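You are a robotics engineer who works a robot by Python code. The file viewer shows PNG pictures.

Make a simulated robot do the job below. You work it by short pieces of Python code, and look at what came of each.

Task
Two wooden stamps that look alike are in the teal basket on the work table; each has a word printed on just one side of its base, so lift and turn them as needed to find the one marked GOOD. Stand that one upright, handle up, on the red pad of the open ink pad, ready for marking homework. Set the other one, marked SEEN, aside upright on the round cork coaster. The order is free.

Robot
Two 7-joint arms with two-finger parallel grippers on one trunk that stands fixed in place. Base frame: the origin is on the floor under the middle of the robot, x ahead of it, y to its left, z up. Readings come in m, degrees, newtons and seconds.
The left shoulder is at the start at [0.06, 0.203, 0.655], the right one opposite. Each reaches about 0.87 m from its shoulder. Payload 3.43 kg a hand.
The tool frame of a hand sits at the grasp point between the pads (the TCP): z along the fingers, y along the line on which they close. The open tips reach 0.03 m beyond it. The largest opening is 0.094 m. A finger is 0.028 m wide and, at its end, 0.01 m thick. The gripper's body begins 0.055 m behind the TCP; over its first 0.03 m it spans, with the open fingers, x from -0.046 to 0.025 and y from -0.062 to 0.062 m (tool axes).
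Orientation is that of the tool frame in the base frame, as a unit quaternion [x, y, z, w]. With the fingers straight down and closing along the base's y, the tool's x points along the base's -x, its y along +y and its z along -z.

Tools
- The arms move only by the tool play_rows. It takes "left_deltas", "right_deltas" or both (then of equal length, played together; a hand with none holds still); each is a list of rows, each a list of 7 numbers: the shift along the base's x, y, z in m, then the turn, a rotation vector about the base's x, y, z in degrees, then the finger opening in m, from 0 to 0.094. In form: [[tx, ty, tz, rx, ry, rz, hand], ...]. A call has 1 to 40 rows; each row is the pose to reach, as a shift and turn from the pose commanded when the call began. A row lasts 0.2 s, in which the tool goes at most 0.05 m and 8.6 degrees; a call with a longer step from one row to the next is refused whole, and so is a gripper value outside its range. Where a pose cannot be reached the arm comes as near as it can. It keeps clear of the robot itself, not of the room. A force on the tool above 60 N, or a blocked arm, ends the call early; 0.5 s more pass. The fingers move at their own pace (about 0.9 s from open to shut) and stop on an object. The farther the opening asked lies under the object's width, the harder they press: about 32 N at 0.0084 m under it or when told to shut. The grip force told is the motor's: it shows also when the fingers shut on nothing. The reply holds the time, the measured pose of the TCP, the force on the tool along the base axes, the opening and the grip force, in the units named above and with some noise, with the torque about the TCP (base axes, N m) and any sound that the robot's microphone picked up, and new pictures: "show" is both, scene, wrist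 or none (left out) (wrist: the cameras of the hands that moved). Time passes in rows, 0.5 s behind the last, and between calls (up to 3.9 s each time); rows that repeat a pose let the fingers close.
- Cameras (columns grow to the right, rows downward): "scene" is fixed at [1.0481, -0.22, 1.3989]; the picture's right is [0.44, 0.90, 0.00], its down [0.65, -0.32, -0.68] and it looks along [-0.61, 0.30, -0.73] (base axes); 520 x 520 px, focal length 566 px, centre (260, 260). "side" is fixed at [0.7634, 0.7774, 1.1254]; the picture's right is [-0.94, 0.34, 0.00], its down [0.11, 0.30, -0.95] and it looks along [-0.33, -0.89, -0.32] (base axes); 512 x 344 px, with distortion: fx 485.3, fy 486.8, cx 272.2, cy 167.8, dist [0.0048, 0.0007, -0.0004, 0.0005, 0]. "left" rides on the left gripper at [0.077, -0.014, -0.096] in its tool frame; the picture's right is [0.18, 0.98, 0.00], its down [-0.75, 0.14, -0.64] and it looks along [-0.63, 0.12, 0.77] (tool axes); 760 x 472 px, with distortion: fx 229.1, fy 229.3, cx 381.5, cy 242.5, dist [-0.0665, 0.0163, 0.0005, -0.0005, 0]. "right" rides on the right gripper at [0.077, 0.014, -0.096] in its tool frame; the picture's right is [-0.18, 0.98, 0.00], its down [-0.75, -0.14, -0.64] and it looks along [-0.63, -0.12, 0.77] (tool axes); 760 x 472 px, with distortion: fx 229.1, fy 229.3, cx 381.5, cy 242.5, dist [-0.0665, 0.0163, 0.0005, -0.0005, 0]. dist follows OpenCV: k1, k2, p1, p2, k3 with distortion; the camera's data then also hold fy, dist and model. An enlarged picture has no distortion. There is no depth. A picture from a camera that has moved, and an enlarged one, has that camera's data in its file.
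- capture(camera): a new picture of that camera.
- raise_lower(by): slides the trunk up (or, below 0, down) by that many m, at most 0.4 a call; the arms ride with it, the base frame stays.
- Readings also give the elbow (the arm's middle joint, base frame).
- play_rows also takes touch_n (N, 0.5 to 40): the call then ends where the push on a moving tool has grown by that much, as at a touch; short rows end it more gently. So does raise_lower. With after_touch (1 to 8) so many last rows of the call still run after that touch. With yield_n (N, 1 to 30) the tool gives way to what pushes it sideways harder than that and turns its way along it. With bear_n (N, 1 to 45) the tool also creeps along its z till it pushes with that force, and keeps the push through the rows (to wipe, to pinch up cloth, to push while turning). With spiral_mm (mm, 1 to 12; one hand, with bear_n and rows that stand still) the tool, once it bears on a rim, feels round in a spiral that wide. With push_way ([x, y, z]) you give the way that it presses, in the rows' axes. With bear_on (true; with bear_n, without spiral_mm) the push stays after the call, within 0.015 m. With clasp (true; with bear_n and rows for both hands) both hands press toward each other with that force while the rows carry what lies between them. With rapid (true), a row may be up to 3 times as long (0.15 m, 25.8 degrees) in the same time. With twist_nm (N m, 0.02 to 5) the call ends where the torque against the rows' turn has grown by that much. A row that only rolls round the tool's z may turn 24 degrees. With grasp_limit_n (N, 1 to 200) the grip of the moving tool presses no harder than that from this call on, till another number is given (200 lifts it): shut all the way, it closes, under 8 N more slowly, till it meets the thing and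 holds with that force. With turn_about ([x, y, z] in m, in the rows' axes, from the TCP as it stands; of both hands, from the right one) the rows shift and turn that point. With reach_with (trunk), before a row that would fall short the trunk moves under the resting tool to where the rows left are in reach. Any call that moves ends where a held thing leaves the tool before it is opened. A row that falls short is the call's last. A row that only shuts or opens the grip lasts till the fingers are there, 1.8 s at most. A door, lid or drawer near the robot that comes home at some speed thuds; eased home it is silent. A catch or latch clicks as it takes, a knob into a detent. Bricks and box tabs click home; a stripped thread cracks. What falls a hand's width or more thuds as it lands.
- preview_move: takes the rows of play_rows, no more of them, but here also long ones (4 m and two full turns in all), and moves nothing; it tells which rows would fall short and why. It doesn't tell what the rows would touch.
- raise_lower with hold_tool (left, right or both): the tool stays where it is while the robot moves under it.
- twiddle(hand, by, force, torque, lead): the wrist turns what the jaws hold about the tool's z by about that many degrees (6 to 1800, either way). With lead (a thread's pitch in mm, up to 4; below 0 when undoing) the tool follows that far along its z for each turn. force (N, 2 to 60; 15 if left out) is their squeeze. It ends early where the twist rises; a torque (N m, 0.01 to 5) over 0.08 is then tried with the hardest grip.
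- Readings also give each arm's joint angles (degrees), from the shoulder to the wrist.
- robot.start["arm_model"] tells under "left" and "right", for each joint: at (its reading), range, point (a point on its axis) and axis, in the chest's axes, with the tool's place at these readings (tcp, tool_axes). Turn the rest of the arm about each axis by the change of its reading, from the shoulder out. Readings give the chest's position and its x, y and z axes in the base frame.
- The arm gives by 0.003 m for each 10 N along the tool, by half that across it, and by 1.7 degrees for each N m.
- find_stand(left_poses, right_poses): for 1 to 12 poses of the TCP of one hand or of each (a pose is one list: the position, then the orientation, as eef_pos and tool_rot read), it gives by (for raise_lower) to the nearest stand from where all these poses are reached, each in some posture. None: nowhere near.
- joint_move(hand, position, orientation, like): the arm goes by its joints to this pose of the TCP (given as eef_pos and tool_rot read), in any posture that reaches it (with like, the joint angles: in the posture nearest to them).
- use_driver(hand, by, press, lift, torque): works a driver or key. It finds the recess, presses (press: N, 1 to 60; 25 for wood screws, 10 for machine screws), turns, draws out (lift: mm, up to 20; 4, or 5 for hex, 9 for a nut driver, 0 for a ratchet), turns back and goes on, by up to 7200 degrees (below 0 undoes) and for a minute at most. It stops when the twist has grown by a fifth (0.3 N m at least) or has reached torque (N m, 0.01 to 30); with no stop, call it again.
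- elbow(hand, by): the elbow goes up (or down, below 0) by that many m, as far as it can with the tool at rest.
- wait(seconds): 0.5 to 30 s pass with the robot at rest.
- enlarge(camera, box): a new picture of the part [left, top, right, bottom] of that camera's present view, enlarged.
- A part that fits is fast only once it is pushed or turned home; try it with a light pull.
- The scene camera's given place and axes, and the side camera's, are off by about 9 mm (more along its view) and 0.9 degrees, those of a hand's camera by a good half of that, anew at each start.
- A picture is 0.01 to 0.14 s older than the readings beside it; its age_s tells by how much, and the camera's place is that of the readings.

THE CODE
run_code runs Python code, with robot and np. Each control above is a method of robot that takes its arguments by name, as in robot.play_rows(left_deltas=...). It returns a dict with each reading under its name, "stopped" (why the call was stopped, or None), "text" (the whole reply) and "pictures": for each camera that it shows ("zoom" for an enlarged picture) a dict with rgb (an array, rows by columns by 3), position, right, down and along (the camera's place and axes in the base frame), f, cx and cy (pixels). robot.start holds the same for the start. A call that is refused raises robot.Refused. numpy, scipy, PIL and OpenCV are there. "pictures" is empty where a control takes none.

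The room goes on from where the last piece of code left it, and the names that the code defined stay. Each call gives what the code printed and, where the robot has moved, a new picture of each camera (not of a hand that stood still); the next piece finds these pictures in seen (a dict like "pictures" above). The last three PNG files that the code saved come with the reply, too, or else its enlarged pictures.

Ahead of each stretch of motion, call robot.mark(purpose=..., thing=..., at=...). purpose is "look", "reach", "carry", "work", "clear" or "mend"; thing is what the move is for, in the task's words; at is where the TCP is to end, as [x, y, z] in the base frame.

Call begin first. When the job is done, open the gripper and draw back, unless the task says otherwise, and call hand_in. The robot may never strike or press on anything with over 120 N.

Request:
begin()

```text
The code runs in /workdir/runs/start0.
clock: 0.0
left_eef_pos: [0.3923, 0.2227, 0.8836]
left_tool_rot: [0.0, 1.0, 0.0, -0.001]
left_contact_force: [-0.2, 0.0, -0.7]
left_torque: [-0.04, -0.02, 0.01]
left_gripper_width: 0.0941
left_grasp_force: 0.1
left_joint angles: [-17.9, 1.8, 4.1, 81.2, -19.3, 103.9, 18.5]
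left_elbow: [0.1047, 0.3022, 0.9829]
right_eef_pos: [0.3043, -0.0691, 0.9401]
right_tool_rot: [0.001, 1.0, 0.001, -0.001]
right_contact_force: [0.3, 1.7, 0.3]
right_torque: [0.01, -0.01, -0.02]
right_gripper_width: 0.0941
right_grasp_force: 0.0
right_joint angles: [-42.0, 6.1, 9.6, 76.0, -14.5, 113.3, 47.7]
right_elbow: [0.1096, -0.2693, 0.991]
trunk travel left (down, up): [-0.21, 0.04]
chest position: [0.0007, 0.0007, 0.6536]
chest axes: [[1.0, 0.0, -0.0015], [0.0, 1.0, -0.0004], [0.0015, 0.0004, 1.0]]
at 0 s; pictures: scene, right, left, side
```

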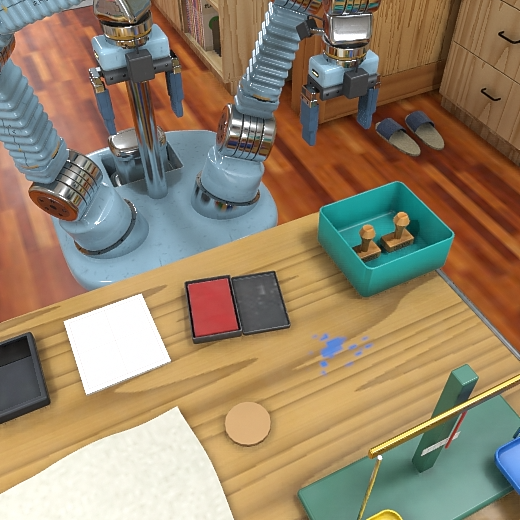

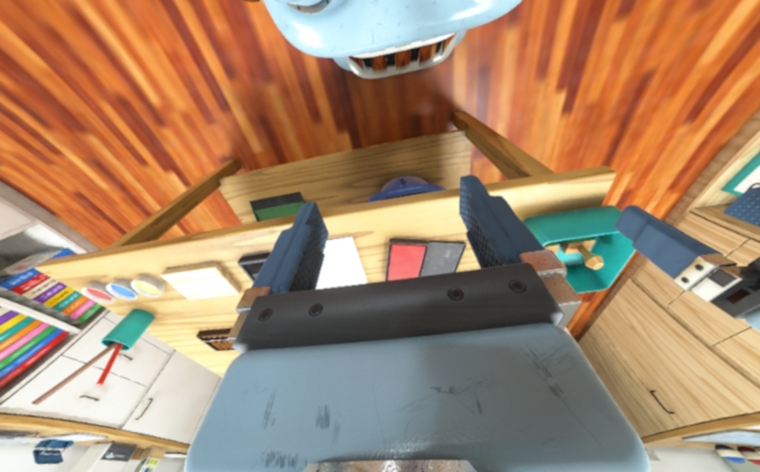

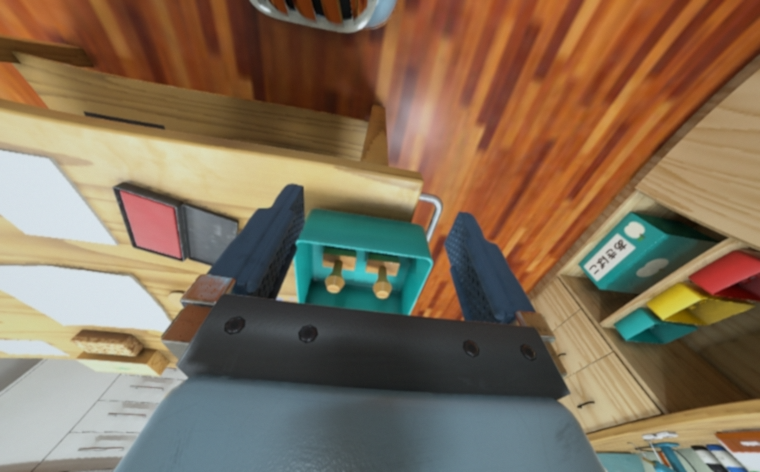

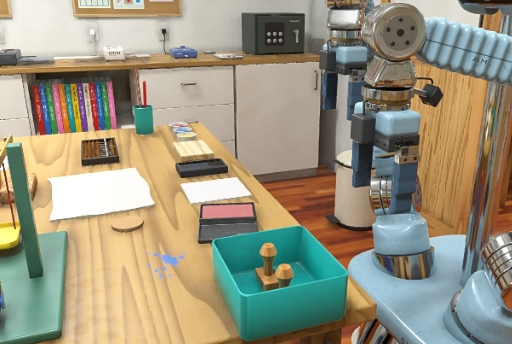

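```python
import cv2, json
from PIL import Image
print(robot.start.keys())
for k,p in robot.start['pictures'].items():
    print(k,{a:(b if a!='rgb' else b.shape) for a,b in p.items()})
print(robot.start['arm_model'])
z1=robot.enlarge(camera='scene',box=[320,170,460,310])
z2=robot.enlarge(camera='side',box=[200,205,360,344])
z3=robot.enlarge(camera='left',box=[290,200,440,330])
for z in (z1,z2,z3):
    p=z['pictures']['zoom']; print({a:(b if a!='rgb' else b.shape) for a,b in p.items()}); print(z['text'])
```

```text
dict_keys(['stopped', 'text', 'clock', 'left_eef_pos', 'left_tool_rot', 'left_contact_force', 'left_torque', 'left_gripper_width', 'left_grasp_force', 'left_joint angles', 'left_elbow', 'right_eef_pos', 'right_tool_rot', 'right_contact_force', 'right_torque', 'right_gripper_width', 'right_grasp_force', 'right_joint angles', 'right_elbow', 'trunk travel left (down, up)', 'chest position', 'chest axes', 'pictures', 'arm_model'])
scene {'position': array([ 1.0481, -0.22  ,  1.3989]), 'right': array([0.4413, 0.8974, 0.    ]), 'down': array([ 0.6549, -0.3221, -0.6836]), 'along': array([-0.6135,  0.3017, -0.7298]), 'f': 566.1, 'cx': 260.0, 'cy': 260.0, 'age_s': 0.114, 'rgb': (520, 520, 3)}
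right {'position': array([ 0.2274, -0.0566,  1.0365]), 'right': array([ 0.1845,  0.9828, -0.0012]), 'down': array([ 0.7534, -0.1407,  0.6424]), 'along': array([ 0.6311, -0.1195, -0.7664]), 'f': 229.1, 'cx': 381.5, 'cy': 242.5, 'fy': 229.3, 'dist': array([-0.0665,  0.0163,  0.0005, -0.0005,  0.    ]), 'model': 'radial', 'age_s': 0.038, 'rgb': (472, 760, 3)}
left {'position': array([0.3173, 0.2053, 0.9814]), 'right': array([-1.824e-01,  9.832e-01,  4.000e-04]), 'down': array([0.7535, 0.1395, 0.6424]), 'along': array([ 0.6316,  0.1174, -0.7663]), 'f': 229.1, 'cx': 381.5, 'cy': 242.5, 'fy': 229.3, 'dist': array([-0.0665,  0.0163,  0.0005, -0.0005,  0.    ]), 'model': 'radial', 'age_s': 0.041, 'rgb': (472, 760, 3)}
side {'position': array([0.7634, 0.7774, 1.1254]), 'right': array([-0.9391,  0.3436,  0.    ]), 'down': array([ 0.1116,  0.305 , -0.9458]), 'along': array([-0.325 , -0.8882, -0.3248]), 'f': 485.3, 'cx': 272.2, 'cy': 167.8, 'fy': 486.8, 'dist': array([ 0.0048,  0.0007, -0.0004,  0.0005,  0.    ]), 'model': 'radial', 'age_s': 0.122, 'rgb': (344, 512, 3)}
{'left': {'at': [-17.86, 1.84, 4.12, 81.24, -19.27, 103.88, 18.46], 'range': [[-129.0, 129.0], [-84.0, 118.0], [-147.0, 147.0], [2.0, 147.0], [-164.0, 164.0], [-115.0, 115.0], [-172.0, 172.0]], 'point': [[0.0592, 0.1471, -0.1508], [0.059, 0.2026, 0.0012], [0.062, 0.2369, 0.0983], [0.1028, 0.3037, 0.3283], [0.192, 0.2865, 0.3863], [0.3903, 0.2203, 0.4384], [0.3905, 0.2203, 0.3684]], 'axis': [[-0.0014, 0.3426, 0.9395], [0.3071, 0.8942, -0.3256], [-0.0292, -0.3331, -0.9424], [0.3747, 0.8705, -0.3193], [-0.9203, 0.3075, -0.2418], [0.3166, 0.9485, 0.0009], [-0.0021, -0.0003, 1.0]], 'slides': [False, False, False, False, False, False, False], 'tcp': [0.3907, 0.2204, 0.2334], 'tool_axes': [[-1.0, -0.0001, -0.0021], [-0.0001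, 1.0, 0.0003], [0.0021, 0.0003, -1.0]]}, 'right': {'at': [-42.0, 6.14, 9.56, 75.98, -14.54, 113.27, 47.67], 'range': [[-129.0, 129.0], [-84.0, 118.0], [-147.0, 147.0], [2.0, 147.0], [-164.0, 164.0], [-115.0, 115.0], [-172.0, 172.0]], 'point': [[0.0592, -0.1475, -0.151], [0.059, -0.2031, 0.0011], [0.067, -0.2313, 0.0998], [0.1083, -0.2691, 0.3362], [0.1682, -0.2167, 0.4089], [0.3013, -0.0705, 0.4944], [0.3015, -0.0704, 0.4244]], 'axis': [[0.0014, 0.3432, -0.9393], [-0.6696, 0.698, 0.254], [0.078, -0.2741, 0.9586], [-0.7829, 0.5784, 0.2291], [0.6178, 0.679, 0.3967], [-0.7393, 0.6734, -0.0013], [0.0022, 0.0004, -1.0]], 'slides': [False, False, False, False, False, False, False], 'tcp': [0.3018, -0.0704, 0.2894], 'tool_axes': [[-1.0, 0.0, -0.0022], [0.0, 1.0, 0.0004], [0.0022, 0.0004, -1.0]]}}
{'position': array([ 1.0481, -0.22  ,  1.3989]), 'right': array([0.4413, 0.8974, 0.    ]), 'down': array([ 0.6549, -0.3221, -0.6836]), 'along': array([-0.6135,  0.3017, -0.7298]), 'f': 2102.7, 'cx': -222.9, 'cy': 334.3, 'age_s': 0.114, 'rgb': (520, 520, 3)}
3.71 times; it has an f, cx and cy of its own
{'position': array([0.7634, 0.7774, 1.1254]), 'right': array([-0.9391,  0.3436,  0.    ]), 'down': array([ 0.1116,  0.305 , -0.9458]), 'along': array([-0.325 , -0.8882, -0.3248]), 'f': 1210.6, 'cx': 236.5, 'cy': -92.6, 'age_s': 0.122, 'rgb': (346, 512, 3)}
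2.49 times; it has an f, cx and cy of its own
{'position': array([0.3173, 0.2053, 0.9814]), 'right': array([-1.824e-01,  9.832e-01,  4.000e-04]), 'down': array([0.7535, 0.1395, 0.6424]), 'along': array([ 0.6316,  0.1174, -0.7663]), 'f': 820.1, 'cx': 440.4, 'cy': 153.8, 'age_s': 0.041, 'rgb': (473, 760, 3)}
3.58 times; it has an f, cx and cy of its own
at 0 s; pictures: 002_zoom.png, 003_zoom.png, 004_zoom.png
```

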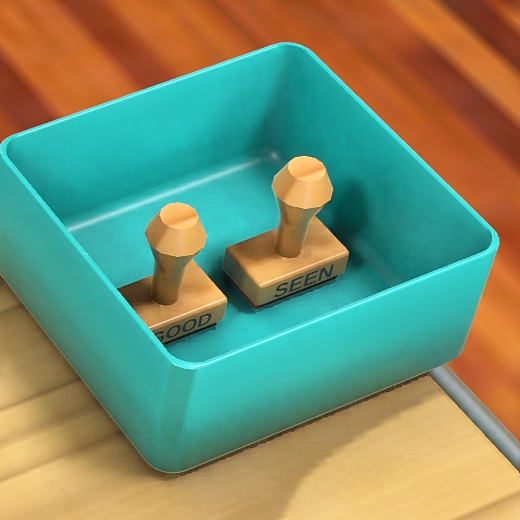

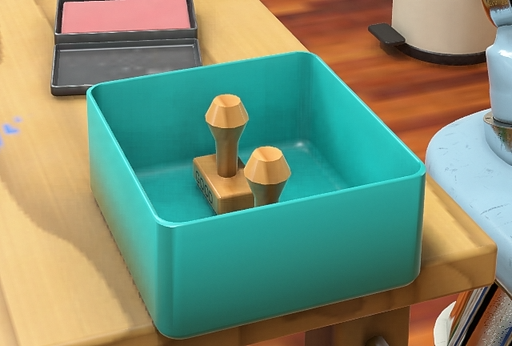

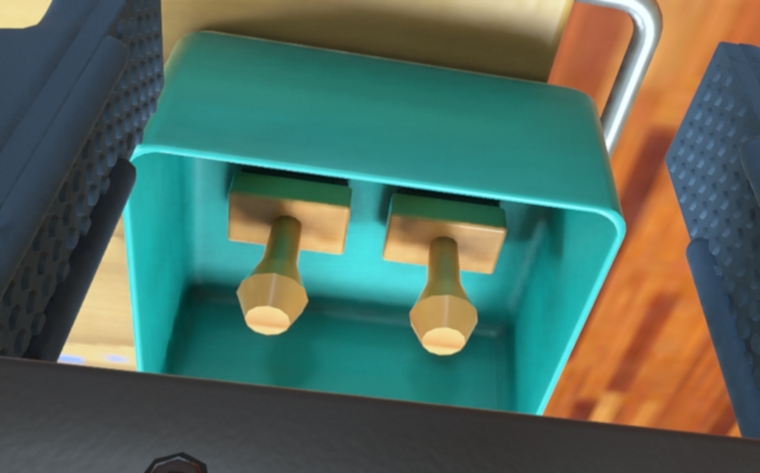

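```python
Z1,Z2,Z3=[z['pictures']['zoom'] for z in (z1,z2,z3)]
def ray(p,u,v):
    if 'dist' in p:
        K=np.array([[p['f'],0,p['cx']],[0,p['fy'],p['cy']],[0,0,1.]])
        x,y=cv2.undistortPointsIter(np.array([[[u,v]]],float),K,np.array(p['dist']),None,None,(3,100,1e-9))[0,0]
    else:
        x=(u-p['cx'])/p['f'];y=(v-p['cy'])/p['f']
    d=x*np.array(p['right'])+y*np.array(p['down'])+np.array(p['along'])
    return np.array(p['position']),d/np.linalg.norm(d)
def tri(*obs):
    A=np.zeros((3,3));b=np.zeros(3);rs=[ray(*o) for o in obs]
    for o,d in rs:
        M=np.eye(3)-np.outer(d,d);A+=M;b+=M@o
    X=np.linalg.solve(A,b)
    return X.round(4),[round(float(np.linalg.norm(np.cross(X-o,d))),4) for o,d in rs]
def onz(p,u,v,z):
    o,d=ray(p,u,v);return (o+d*(z-o[2])/d[2]).round(4)
print('good top',tri((Z1,176,215),(Z2,227,100),(Z3,267,319)))
print('seen top',tri((Z1,304,168),(Z2,267,153),(Z3,443,340)))
print('good stem base',tri((Z1,165,298),(Z2,227,172),(Z3,287,226)))
z4=robot.enlarge(camera='scene',box=[170,245,300,375])
z5=robot.enlarge(camera='side',box=[95,165,275,285])
z6=robot.enlarge(camera='left',box=[90,165,270,320])
Z4,Z5,Z6=[z['pictures']['zoom'] for z in (z4,z5,z6)]
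```

```text
good top (array([0.5568, 0.1956, 0.7993]), [0.0084, 0.0019, 0.0088])
seen top (array([0.5578, 0.2589, 0.7995]), [0.0086, 0.0016, 0.0089])
good stem base (array([0.5577, 0.1963, 0.7523]), [0.0087, 0.0016, 0.0091])
at 0 s; pictures: 005_zoom.png, 006_zoom.png, 007_zoom.png
```

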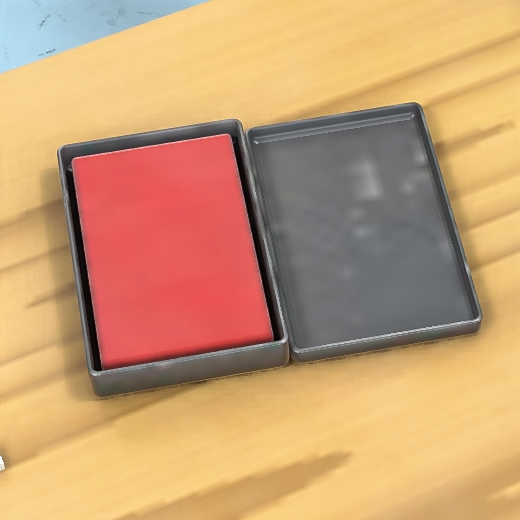

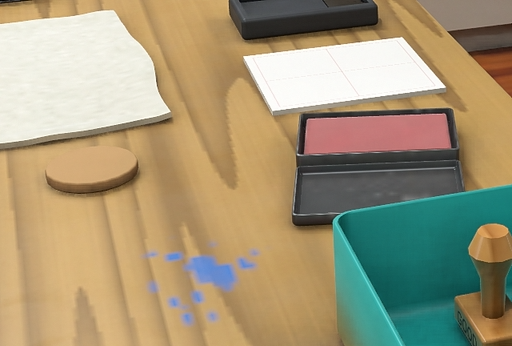

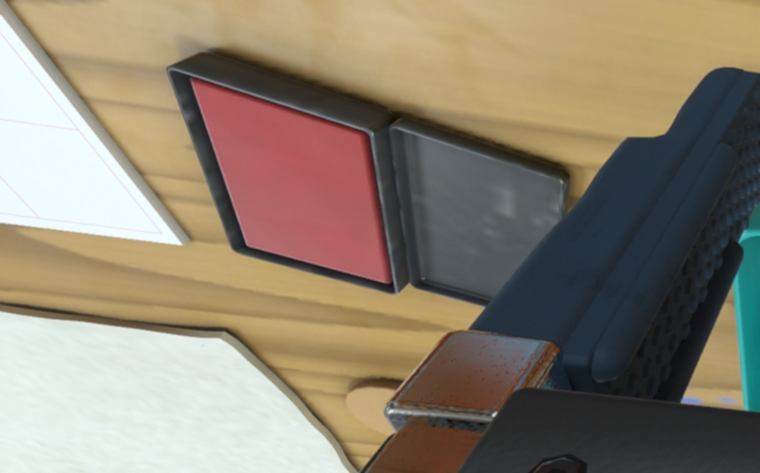

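```python
z7=robot.enlarge(camera='right',box=[320,210,480,310])
z8=robot.enlarge(camera='right',box=[500,160,660,310])
z9=robot.enlarge(camera='scene',box=[200,375,300,475])
Z7,Z8,Z9=[z['pictures']['zoom'] for z in (z7,z8,z9)]
```

```text
at 0 s; pictures: 008_zoom.png, 009_zoom.png, 010_zoom.png
```

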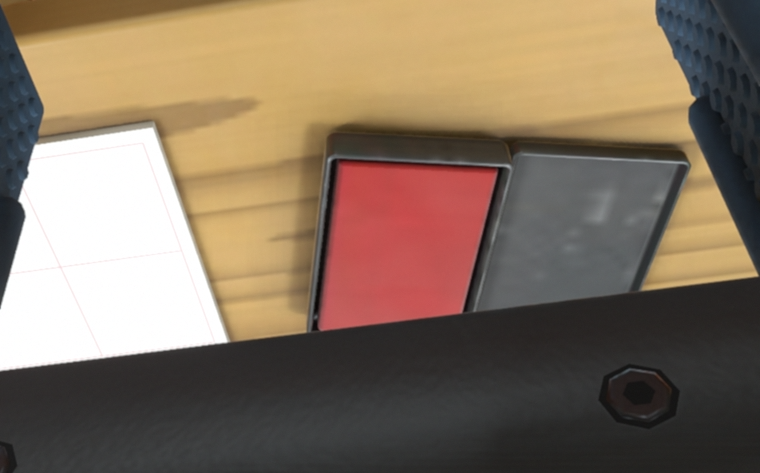

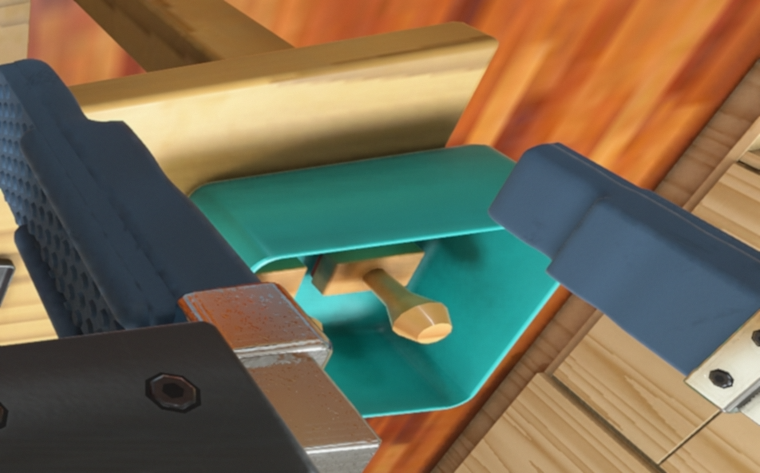

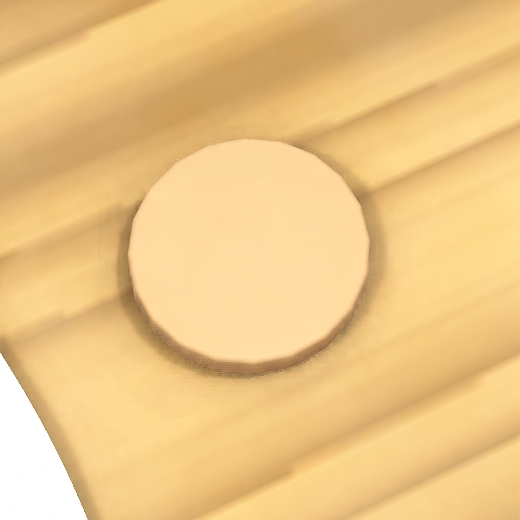

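```python
z10=robot.enlarge(camera='scene',box=[285,50,395,160])
z11=robot.enlarge(camera='scene',box=[80,40,195,155])
z12=robot.enlarge(camera='side',box=[305,60,465,225])
Z10,Z11,Z12=[z['pictures']['zoom'] for z in (z10,z11,z12)]
```

```text
at 0 s; pictures: 011_zoom.png, 012_zoom.png, 013_zoom.png
```

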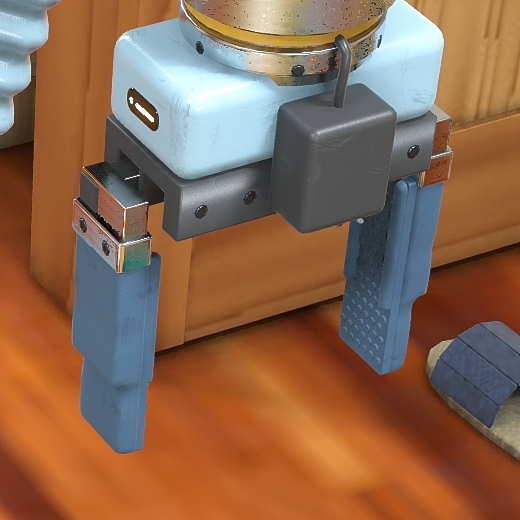

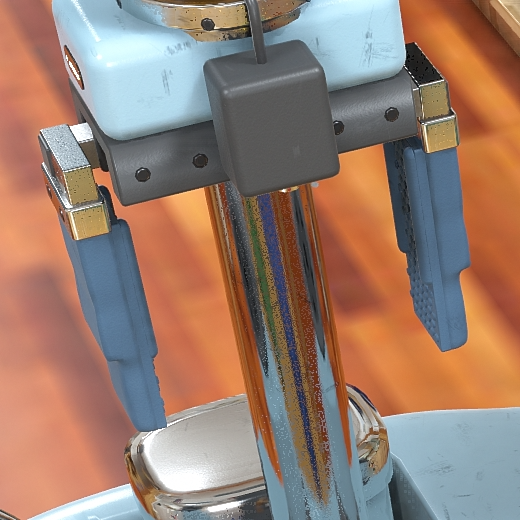

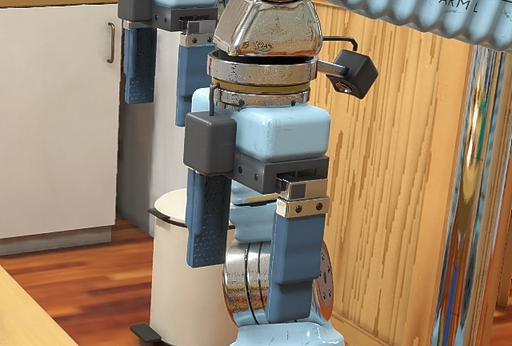

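```python
from scipy.spatial.transform import Rotation as R
from scipy.optimize import least_squares
S0=robot.start['pictures']
def proj(p,X,c=None):
    M=np.array([p['right'],p['down'],p['along']]);o=np.array(p['position'])
    q=M@(np.array(X)-o)
    if c is not None: q=R.from_rotvec(c[3:]).apply(q-c[:3])
    x,y=q[0]/q[2],q[1]/q[2]
    if 'dist' in p:
        k1,k2,p1,p2,k3=p['dist'];r=x*x+y*y;g=1+k1*r+k2*r*r
        x,y=x*g+2*p1*x*y+p2*(r+2*x*x),y*g+p1*(r+2*y*y)+2*p2*x*y
    return np.array([p['f']*x+p['cx'],p.get('fy',p['f'])*y+p['cy']])
F={
'goodtop':[('scene',Z1,176,215),('side',Z2,227,100),('left',Z3,267,319)],
'seentop':[('scene',Z1,304,168),('side',Z2,267,153),('left',Z3,443,340),('right',Z8,434,333)],
'rimA':[('scene',Z4,59,148),('left',Z6,168,68),('right',Z7,328,155),('side',Z5,454,108)],
'rimB':[('scene',Z4,240,120),('left',Z6,377,130),('right',Z7,510,164),('side',Z5,459,151)],
'rimC':[('scene',Z4,288,340),('left',Z6,398,293),('side',Z5,296,155)],
'rimD':[('scene',Z4,91,374),('left',Z6,234,252),('side',Z5,300,113)],
'redA':[('scene',Z4,72,158),('side',Z5,445,113)],
'redD':[('left',Z6,246,246),('side',Z5,307,119)],
'lidE':[('scene',Z4,420,103),('left',Z6,568,178),('right',Z7,689,163)],
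'lidF':[('scene',Z4,481,319),('side',Z5,293,216)],
'paper1':[('right',Z7,155,126),('side',Z5,446,87),('scene',S0['scene'],141.5,294)],
'paper2':[('left',Z6,182,245),('side',Z5,273,111),('scene',S0['scene'],171,360)],
'coaster':[('scene',Z9,249,251),('side',Z5,91,164)],
'cloth':[('scene',S0['scene'],178,407.5),('side',Z5,171,113),('left',Z6,221,337)],
}
KN=[('scene',Z10,130,451,(0.4053,0.1707,0.8536)),('scene',Z10,391,372,(0.4053,0.2747,0.8536)),
('scene',Z11,150,430,(0.3173,-0.1211,0.9101)),('scene',Z11,455,349,(0.3173,-0.0171,0.9101)),
('side',Z12,290,321,(0.3923,0.2797,0.8536)),('side',Z12,207,266,(0.3923,0.1757,0.8536)),('side',Z12,140,103,(0.3043,-0.1161,0.9101))]
cams=['scene','side','left','right']
def bundle(F,KN):
    names=list(F)
    x0=np.concatenate([np.zeros(24)]+[tri(*[o[1:] for o in F[n]])[0] for n in names])
    def res(x):
        C={c:x[6*i:6*i+6] for i,c in enumerate(cams)};r=[]
        for c in cams:
            s=(0.006,0.6) if c in('scene','side') else (0.0033,0.33)
            r+=list(C[c][:3]/np.array([s[0],s[0],s[0]*1.5]))+list(C[c][3:]/np.radians(s[1]))
        for i,n in enumerate(names):
            X=x[24+3*i:27+3*i]
            for c,p,u,v in F[n]:
                r+=list((proj(p,X,C[c])-[u,v])/(0.5*p['f']/S0[c]['f']))
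        for c,p,u,v,X in KN:
            r+=list((proj(p,X,C[c])-[u,v])/(1.0*p['f']/S0[c]['f']))
        return np.array(r)
    s=least_squares(res,x0,loss='soft_l1')
    cov=np.linalg.inv(s.jac.T@s.jac);sd=np.sqrt(np.diag(cov))
    C={c:s.x[6*i:6*i+6] for i,c in enumerate(cams)}
    for c in cams: print(c,(C[c][:3]*1000).round(1),np.degrees(C[c][3:]).round(2))
    P={}
    for i,n in enumerate(names):
        P[n]=s.x[24+3*i:27+3*i]
        print(n,P[n].round(4),(sd[24+3*i:27+3*i]*1000).round(1),[tuple((proj(p,P[n],C[c])-[u,v]).round(1).tolist()) for c,p,u,v in F[n]])
    print([(proj(p,X,C[c])-[u,v]).round(1).tolist() for c,p,u,v,X in KN])
    return C,P
C,P=bundle(F,KN)
```

```text
scene [-11.    2.8   0.6] [ 0.4   0.47 -0.15]
side [ 1.8  0.7 -5.7] [ 0.15 -0.09  0.03]
left [ 2.4 -8.6 -0.7] [-0.08 -0.07  0.11]
right [-0.3  1.5 -9.5] [ 0.02  0.06 -0.  ]
goodtop [0.551  0.1885 0.789 ] [1.5 1.3 1.3] [(0.0, -0.3), (-0.4, -0.2), (0.3, -0.4)]
seentop [0.551  0.2527 0.7892] [1.5 1.4 1.3] [(-0.0, -0.5), (-0.0, 0.1), (0.3, -0.6), (-0.3, 0.7)]
rimA [ 0.4821 -0.0912  0.7345] [1.7 1.3 1.6] [(-0.2, -1.0), (0.3, -1.1), (0.1, 1.3), (-2.3, -0.1)]
rimB [ 0.4995 -0.0228  0.7331] [1.6 1.2 1.5] [(-0.3, 0.4), (-0.1, 0.2), (1.0, -1.1), (-0.2, -0.2)]
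rimC [ 0.6036 -0.0503  0.7343] [1.8 1.5 1.8] [(-0.7, 0.5), (0.1, 1.1), (1.3, 0.5)]
rimD [ 0.5866 -0.1185  0.7346] [1.8 1.5 1.8] [(0.7, 0.6), (-0.4, 0.2), (0.6, 0.3)]
redA [ 0.4881 -0.0882  0.7326] [1.7 1.4 1.7] [(0.1, 0.1), (0.1, -0.1)]
redD [ 0.5834 -0.1132  0.7323] [1.9 1.9 2. ] [(0.2, -0.3), (-0.2, -0.5)]
lidE [0.5171 0.0471 0.7258] [1.6 1.3 1.6] [(-0.0, 0.6), (-0.6, 0.8), (1.2, -3.4)]
lidF [0.6214 0.019  0.7267] [1.9 1.6 1.9] [(0.3, 0.5), (0.4, -0.3)]
paper1 [ 0.4653 -0.1568  0.7223] [1.7 1.5 1.8] [(-2.2, 1.0), (0.1, 1.1), (0.2, -0.2)]
paper2 [ 0.599  -0.1571  0.7232] [1.9 1.6 2. ] [(-0.0, -0.1), (0.5, -0.6), (0.1, 0.2)]
coaster [ 0.7332 -0.1018  0.7261] [2.3 2.  2.6] [(-0.1, -0.2), (-0.1, 0.1)]
cloth [ 0.6719 -0.174   0.7247] [2.1 1.8 2.2] [(-0.2, -0.2), (-1.1, 0.4), (0.2, -0.0)]
[[2.2, 1.0], [-0.2, 0.7], [0.4, -0.5], [-4.7, -0.1], [0.3, 0.4], [1.1, 0.1], [0.2, -0.8]]
at 0 s; pictures: none, as the robot has not moved
```

```python
def fix(p,cam):
    c=C[cam];M=np.array([p['right'],p['down'],p['along']])
    q=dict(p);M2=R.from_rotvec(c[3:]).as_matrix()@M
    q['position']=np.array(p['position'])+M.T@c[:3];q['right'],q['down'],q['along']=M2
    return q
a=robot.enlarge(camera='scene',box=[345,195,425,275]);Z13=fix(a['pictures']['zoom'],'scene')
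a=robot.enlarge(camera='side',box=[235,238,315,292]);Z14=fix(a['pictures']['zoom'],'side')
a=robot.enlarge(camera='left',box=[310,240,410,302]);Z15=fix(a['pictures']['zoom'],'left')
for n,z in (('a',Z13),('b',Z14),('c',Z15)):
    im=Image.fromarray(z['rgb']);im.resize((im.width*2,im.height*2),Image.BICUBIC).save(n+'.png')
A1,A2,A3=fix(Z1,'scene'),fix(Z2,'side'),fix(Z3,'left')
print('basket rim corner +x-y',tri((A1,180,366),(A2,90,90)))
print('+x+y',tri((A1,496,240),(A2,166,223)))
print('-x+y',tri((A1,292,43),(A2,423,169),(A3,620,216)))
print('-x-y',tri((A1,3,145),(A2,311,54),(A3,137,149)))
```

```text
basket rim corner +x-y (array([0.6216, 0.1447, 0.7868]), [0.0005, 0.0005])
+x+y (array([0.6214, 0.2972, 0.7893]), [0.0003, 0.0003])
-x+y (array([0.48  , 0.2965, 0.7888]), [0.0006, 0.0007, 0.0007])
-x-y (array([0.4798, 0.1468, 0.7875]), [0.0007, 0.0006, 0.0007])
at 0 s; pictures: a.png, b.png, c.png
```

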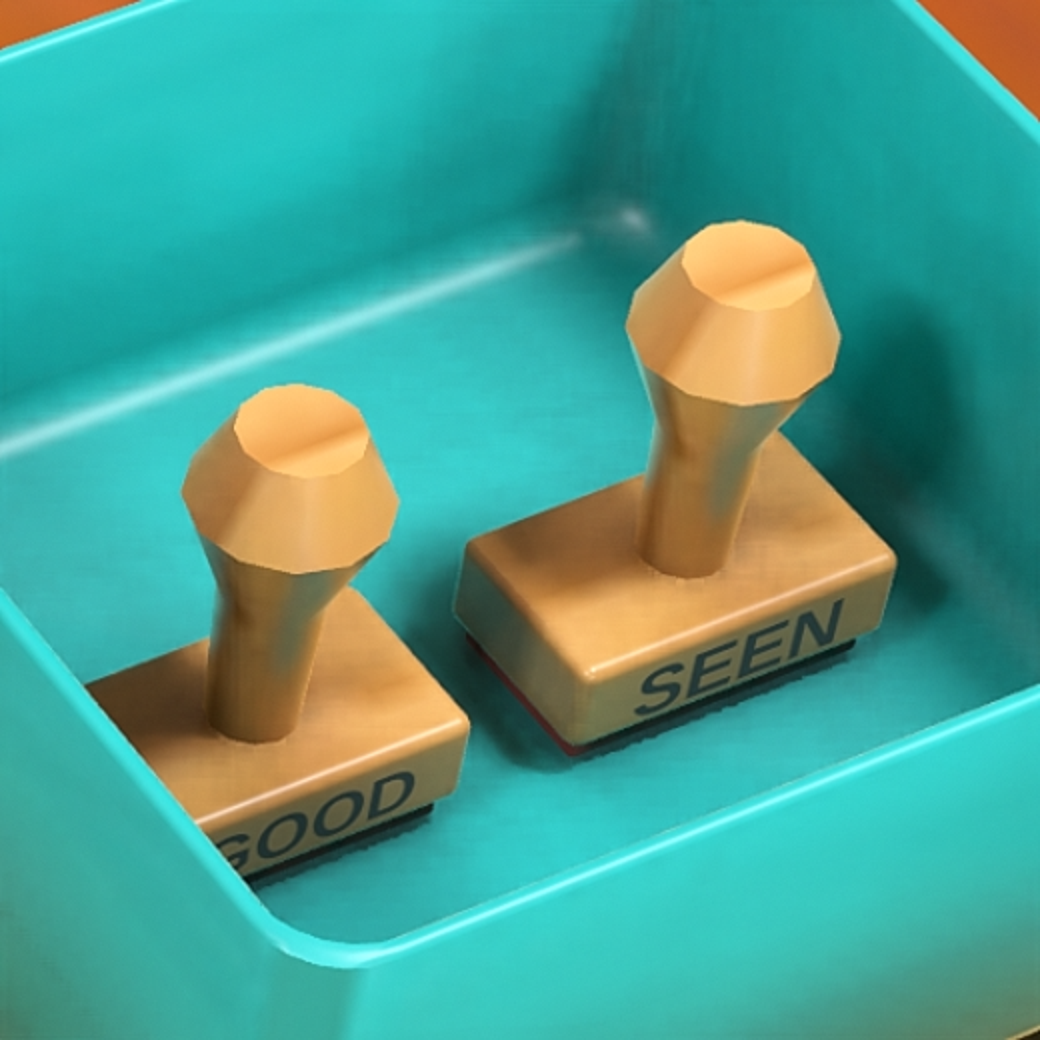

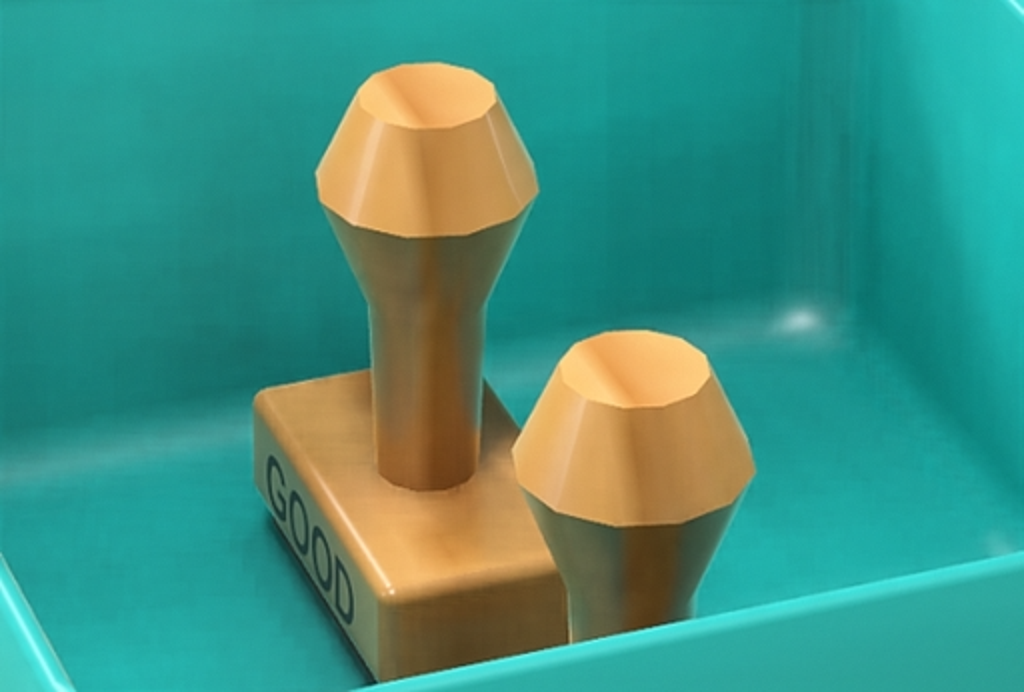

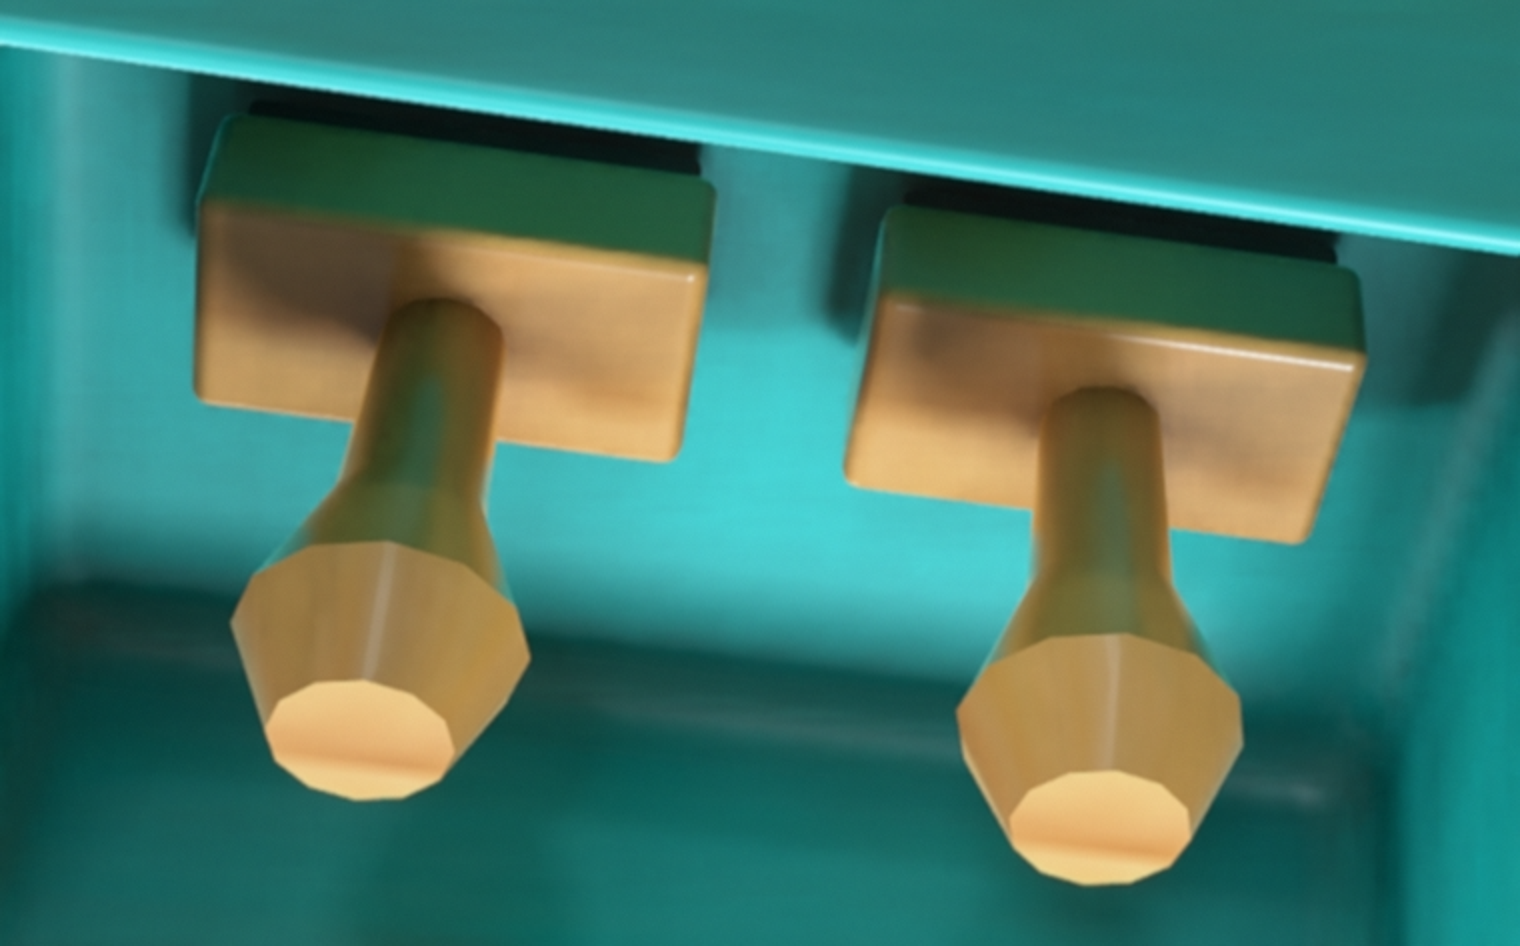

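```python
h=lambda p,u,v:(p,u/2,v/2)
print('good knob ring',tri(h(Z13,291,497),h(Z14,427,183),h(Z15,381,640)))
print('good top',tri(h(Z13,302,430),h(Z14,428,95),h(Z15,360,740)))
print('seen top',tri(h(Z13,748,265),h(Z14,636,369),h(Z15,1100,828)))
print('good base corner +x+y',tri(h(Z13,469,720),h(Z14,385,597),h(Z15,680,462)))
print('seen base +x-y',tri(h(Z13,590,678),h(Z15,845,485)),'+x+y',tri(h(Z13,897,557),h(Z15,1305,545)),'-x-y',tri(h(Z13,466,543),h(Z15,882,292)))
for uv in ((202,200),(709,264),(680,463),(194,402)): print(onz(*h(Z15,*uv),0.742))
print('knob width',np.linalg.norm(onz(*h(Z15,231,623),0.778)-onz(*h(Z15,531,657),0.778)))
for z in (0.72,0.722,0.724,0.726): print(z,proj(Z13,[0.551+0.0145,0.2527-0.0235,z])*2)
A4=fix(Z4,'scene');A9=fix(Z9,'scene')
print('coaster',[onz(A9,u,v,0.726) for u,v in((129,255),(370,247),(249,139),(249,363))])
padc=np.mean([P['rim'+k] for k in 'ABCD'],0);print('pad',padc, np.degrees(np.arctan2(*(P['rimD']-P['rimA'])[[1,0]])))
def quat(yaw,pitch=0):
    return (R.from_euler('z',yaw,degrees=True)*R.from_euler('y',pitch,degrees=True)*R.from_quat([0,1,0,0])).as_quat().tolist()
p0=np.array(robot.start['left_eef_pos'])
for name,p,yaws in (('good',[0.551,0.1885,0.778],(0,30,45,75,90,-90)),('seen',[0.551,0.2527,0.778],(0,-45,90,-90)),('pad',[0.543,-0.071,0.786],(0,-15,-60,-105,75)),('coaster',[0.733,-0.102,0.78],(0,-30,-90)),('coaster up',[0.733,-0.102,0.87],(0,-30,-90))):
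    for y in yaws:
        r=robot.preview_move(left_deltas=[list(np.array(p)-p0)+[0,0,y,0.05]])
        print(name,y,r['text'][:300])
```

```text
good knob ring (array([0.5516, 0.1893, 0.778 ]), [0.0005, 0.0006, 0.0006])
good top (array([0.5515, 0.1892, 0.7891]), [0.0005, 0.0006, 0.0005])
seen top (array([0.5515, 0.2533, 0.7892]), [0.0004, 0.0006, 0.0005])
good base corner +x+y (array([0.5648, 0.2131, 0.7405]), [0.0001, 0.0001, 0.0002])
seen base +x-y (array([0.5655, 0.2299, 0.7405]), [0.0004, 0.0004]) +x+y (array([0.5653, 0.2768, 0.7408]), [0.0, 0.0]) -x-y (array([0.5387, 0.2298, 0.7402]), [0.0005, 0.0005])
[0.5366 0.1659 0.742 ]
[0.5361 0.2127 0.742 ]
[0.5636 0.213  0.742 ]
[0.5637 0.1657 0.742 ]
knob width 0.02610172408098746
0.72 [555.94027352 793.88636024]
0.722 [558.45957358 782.98889902]
0.724 [560.98690338 772.05670444]
0.726 [563.52230136 761.08961018]
coaster [array([ 0.7211, -0.1286,  0.726 ]), array([ 0.7453, -0.0747,  0.726 ]), array([ 0.7057, -0.0889,  0.726 ]), array([ 0.7591, -0.1139,  0.726 ])]
pad [ 0.54296126 -0.07069523  0.73413198] -14.666834643848908
good 0 every row is in reach
good 30 every row is in reach
good 45 every row is in reach
good 75 every row is in reach
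good 90 every row is in reach
good -90 every row is in reach
seen 0 every row is in reach
seen -45 every row is in reach
seen 90 every row is in reach
seen -90 every row is in reach
pad 0 every row is in reach
pad -15 every row is in reach
pad -60 every row is in reach
pad -105 every row is in reach
pad 75 every row is in reach
coaster 0 left hand would fall short: row 1 (row 1: joint 6 at its end (1 is at the shoulder); short by 0.217 m and 0.0 degrees; no clear posture reaches the last pose from here; with reach_with the robot looks for a place from which the rows are in reach)
coaster -30 left hand would fall short: row 1 (row 1: joint 6 at its end (1 is at the shoulder); short by 0.217 m and 14.0 degrees; no clear posture reaches the last pose from here; with reach_with the robot looks for a place from which the rows are in reach)
coaster -90 left hand would fall short: row 1 (row 1: joint 6 at its end (1 is at the shoulder); short by 0.217 m and 41.0 degrees; no clear posture reaches the last pose from here; with reach_with the robot looks for a place from which the rows are in reach)
coaster up 0 left hand would fall short: row 1 (row 1: joint 6 at its end (1 is at the shoulder); short by 0.268 m and 0.0 degrees; no clear posture reaches the last pose from here; with reach_with the robot looks for a place from which the rows are in reach)
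coaster up -30 left hand would fall short: row 1 (row 1: joint 6 at its end (1 is at the shoulder); short by 0.268 m and 17.0 degrees; no clear posture reaches the last pose from here; with reach_with the robot looks for a place from which the rows are in reach)
coaster up -90 left hand would fall short: row 1 (row 1: joint 6 at its end (1 is at the shoulder); short by 0.264 m and 50.0 degrees; no clear posture reaches the last pose from here; with reach_with the robot looks for a place from which the rows are in reach)
at 0 s; pictures: scene, side
```

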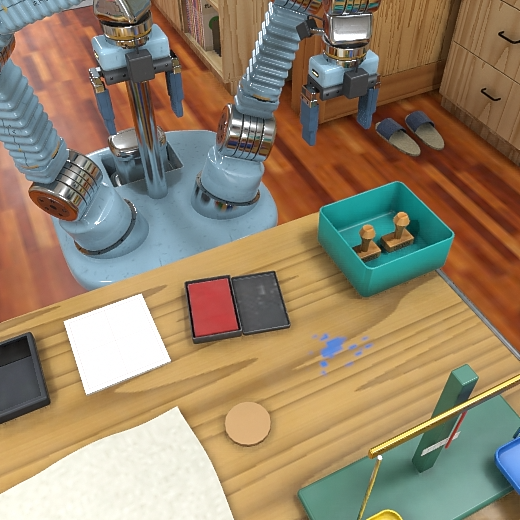

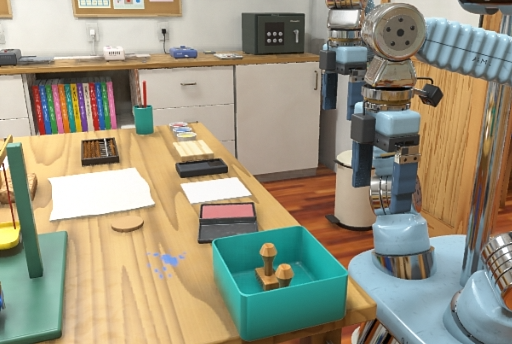

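```python
AM=robot.start['arm_model']
def fk(hand,q,chest=np.array([0.0007,0.0007,0.6536])):
    m=AM[hand];Rm=np.eye(3);t=np.zeros(3);pts=[]
    for i in range(7):
        a=np.array(m['axis'][i]);a/=np.linalg.norm(a);p=np.array(m['point'][i])
        pts.append(Rm@p+t+chest)
        Ri=R.from_rotvec(a*np.radians(q[i]-m['at'][i])).as_matrix()
        t=t+Rm@(p-Ri@p);Rm=Rm@Ri
    return Rm@np.array(m['tcp'])+t+chest,Rm@np.array(m['tool_axes']).T,np.array(pts)
def ik(hand,p,qt,q0=None,dz=0):
    m=AM[hand];lo,hi=np.array(m['range']).T;q0=np.array(m['at'] if q0 is None else q0,float)
    ch=np.array([0.0007,0.0007,0.6536+dz])
    def res(q):
        x,Rm,_=fk(hand,q,ch)
        return np.concatenate([(x-p)*1000,np.degrees((R.from_matrix(Rm)*R.from_quat(qt).inv()).as_rotvec())*3,(q-q0)*0.005])
    s=least_squares(res,np.clip(q0,lo+2.1,hi-2.1),bounds=(lo+2,hi-2))
    return s.x.round(0),round(float(np.linalg.norm(s.fun[:6])),1)
for hand,name,p,yaw in (('left','coaster',[0.733,-0.102,0.781],-25),('left','coaster up',[0.733,-0.102,0.84],-25),('right','coaster',[0.733,-0.102,0.781],8),('right','coaster up',[0.733,-0.102,0.84],8),('right','seen',[0.551,0.253,0.778],40),('right','seen up',[0.551,0.253,0.87],40),('left','pad',[0.543,-0.071,0.787],-30),('left','pad up',[0.543,-0.071,0.86],-30)):
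    for pit in (0,10,20,25,30,35,40,45):
        print(hand,name,pit,ik(hand,np.array(p),quat(yaw,-pit)),robot.find_stand(**{hand+'_poses':[p+quat(yaw,-pit)]})['text'][:100])
```

```text
left coaster 0 (array([-30.,  68.,  12.,  13., -30.,  85.,   3.]), 95.6) by: None
left coaster 10 (array([-30.,  68.,  11.,  13., -30.,  81.,   3.]), 72.6) by: None
left coaster 20 (array([-30.,  68.,  11.,  13., -30.,  77.,   3.]), 49.6) by: None
left coaster 25 (array([-30.,  68.,  11.,  13., -30.,  75.,   3.]), 38.2) by: None
left coaster 30 (array([-30.,  68.,  11.,  13., -30.,  73.,   3.]), 26.8) by: None
left coaster 35 (array([-30.,  68.,  10.,  13., -30.,  70.,   3.]), 15.4) by: None
left coaster 40 (array([-30.,  68.,   5.,  13., -25.,  68.,   2.]), 4.1) by: None
left coaster 45 (array([-29.,  59.,   6.,  33., -28.,  54.,   8.]), 0.0) by: None
left coaster up 0 (array([-31.,  64.,  14.,  13., -33.,  85.,   3.]), 113.1) by: None
left coaster up 10 (array([-31.,  64.,  13.,  13., -32.,  81.,   3.]), 90.2) by: None
left coaster up 20 (array([-31.,  64.,  13.,  13., -32.,  77.,   3.]), 67.2) by: None
left coaster up 25 (array([-31.,  64.,  12.,  13., -32.,  75.,   3.]), 55.8) by: None
left coaster up 30 (array([-31.,  64.,  12.,  13., -32.,  72.,   3.]), 44.4) by: None
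left coaster up 35 (array([-31.,  65.,  12.,  13., -31.,  70.,   3.]), 33.0) by: None
left coaster up 40 (array([-31.,  65.,  12.,  13., -32.,  68.,   3.]), 21.7) by: None
left coaster up 45 (array([-31.,  65.,   8.,  13., -27.,  65.,   2.]), 10.4) by: None
right coaster 0 (array([-18.,  61.,  -6.,  13., -15.,  95.,   2.]), 61.8) by: None
right coaster 10 (array([-18.,  61.,  -6.,  13., -16.,  91.,   2.]), 38.9) by: None
right coaster 20 (array([-18.,  61.,  -1.,  13., -21.,  87.,   3.]), 16.0) by: None
right coaster 25 (array([-18.,  61.,   3.,  13., -24.,  86.,   3.]), 4.5) by: None
right coaster 30 (array([-17.,  51.,   4.,  33., -27.,  72.,   8.]), 0.0) by: None
right coaster 35 (array([-16.,  45.,   5.,  46., -29.,  61.,  12.]), 0.0) by: None
right coaster 40 (array([-16.,  41.,   4.,  56., -32.,  52.,  16.]), 0.0) by: 0.0
right coaster 45 (array([-16.,  38.,   3.,  63., -35.,  43.,  20.]), 0.0) by: 0.0
right coaster up 0 (array([-20.,  57.,  -5.,  13., -17.,  95.,   2.]), 80.7) by: None
right coaster up 10 (array([-20.,  57.,  -6.,  13., -17.,  91.,   2.]), 57.9) by: None
right coaster up 20 (array([-20.,  57.,  -6.,  13., -17.,  87.,   2.]), 34.9) by: None
right coaster up 25 (array([-20.,  57.,  -4.,  13., -18.,  85.,   3.]), 23.4) by: None
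right coaster up 30 (array([-20.,  57.,  -1.,  13., -22.,  83.,   3.]), 11.9) by: None
right coaster up 35 (array([-19.,  57.,   2.,  13., -25.,  81.,   3.]), 0.4) by: None
right coaster up 40 (array([-18.,  45.,   4.,  39., -29.,  64.,  10.]), 0.0) by: None
right coaster up 45 (array([-18.,  40.,   4.,  50., -32.,  54.,  14.]), 0.0) by: 0.0
right seen 0 (array([-47.,  71.,   6.,  13., -20.,  97.,   5.]), 54.6) by: None
right seen 10 (array([-47.,  71.,   8.,  13., -23.,  94.,   5.]), 31.8) by: None
right seen 20 (array([-47.,  71.,   9.,  13., -24.,  90.,   6.]), 9.0) by: None
right seen 25 (array([-47.,  65.,   9.,  25., -25.,  81.,   8.]), 0.0) by: None
right seen 30 (array([-44.,  57.,  12.,  42., -29.,  69.,  13.]), 0.0) by: None
right seen 35 (array([-43.,  52.,  13.,  52., -32.,  59.,  17.]), 0.0) by: None
right seen 40 (array([-42.,  49.,  13.,  61., -35.,  50.,  21.]), 0.0) by: None
right seen 45 (array([-42.,  46.,  12.,  67., -39.,  42.,  26.]), 0.0) by: None
right seen up 0 (array([-49.,  64.,  11.,  13., -25.,  97.,   6.]), 85.4) by: None
right seen up 10 (array([-49.,  64.,  11.,  13., -26.,  93.,   6.]), 62.7) by: None
right seen up 20 (array([-49.,  64.,  12.,  13., -28.,  89.,   6.]), 39.8) by: None
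right seen up 25 (array([-49.,  64.,  12.,  13., -28.,  87.,   6.]), 28.3) by: None
right seen up 30 (array([-49.,  64.,  12.,  13., -28.,  85.,   6.]), 16.8) by: None
right seen up 35 (array([-49.,  64.,   9.,  13., -27.,  83.,   6.]), 5.3) by: None
right seen up 40 (array([-48.,  55.,  10.,  32., -28.,  70.,  11.]), 0.0) by: None
right seen up 45 (array([-46.,  49.,  12.,  46., -32.,  59.,  16.]), 0.0) by: None
left pad 0 (array([-35.,  53.,   8.,  36., -22., 104.,   8.]), 0.0) by: None
left pad 10 (array([-33.,  42.,  10.,  56., -24.,  86.,  12.]), 0.0) by: 0.0
left pad 20 (array([-31.,  35.,  12.,  69., -27.,  71.,  15.]), 0.0) by: 0.0
left pad 25 (array([-31.,  32.,  12.,  76., -28.,  64.,  17.]), 0.0) by: 0.0
left pad 30 (array([-30.,  29.,  12.,  81., -30.,  56.,  20.]), 0.0) by: 0.0
left pad 35 (array([-30.,  26.,  12.,  87., -33.,  49.,  22.]), 0.0) by: 0.0
left pad 40 (array([-30.,  24.,  11.,  92., -36.,  42.,  26.]), 0.0) by: 0.0
left pad 45 (array([-31.,  22.,  10.,  96., -41.,  35.,  30.]), 0.0) by: 0.0
left pad up 0 (array([-43.,  56., -21.,  18.,  -0., 113.,  -0.]), 19.5) by: None
left pad up 10 (array([-38.,  52.,   7.,  25., -23., 106.,   5.]), 0.0) by: None
left pad up 20 (array([-35.,  38.,  11.,  51., -25.,  86.,  11.]), 0.0) by: 0.0
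left pad up 25 (array([-34.,  34.,  12.,  59., -27.,  77.,  13.]), 0.0) by: 0.0
left pad up 30 (array([-33.,  30.,  12.,  66., -28.,  69.,  15.]), 0.0) by: 0.0
left pad up 35 (array([-33.,  27.,  13.,  73., -30.,  62.,  17.]), 0.0) by: 0.0
left pad up 40 (array([-32.,  24.,  13.,  78., -32.,  54.,  20.]), 0.0) by: 0.0
left pad up 45 (array([-32.,  22.,  13.,  84., -35.,  47.,  23.]), 0.0) by: 0.0
at 0 s; pictures: scene, side
```

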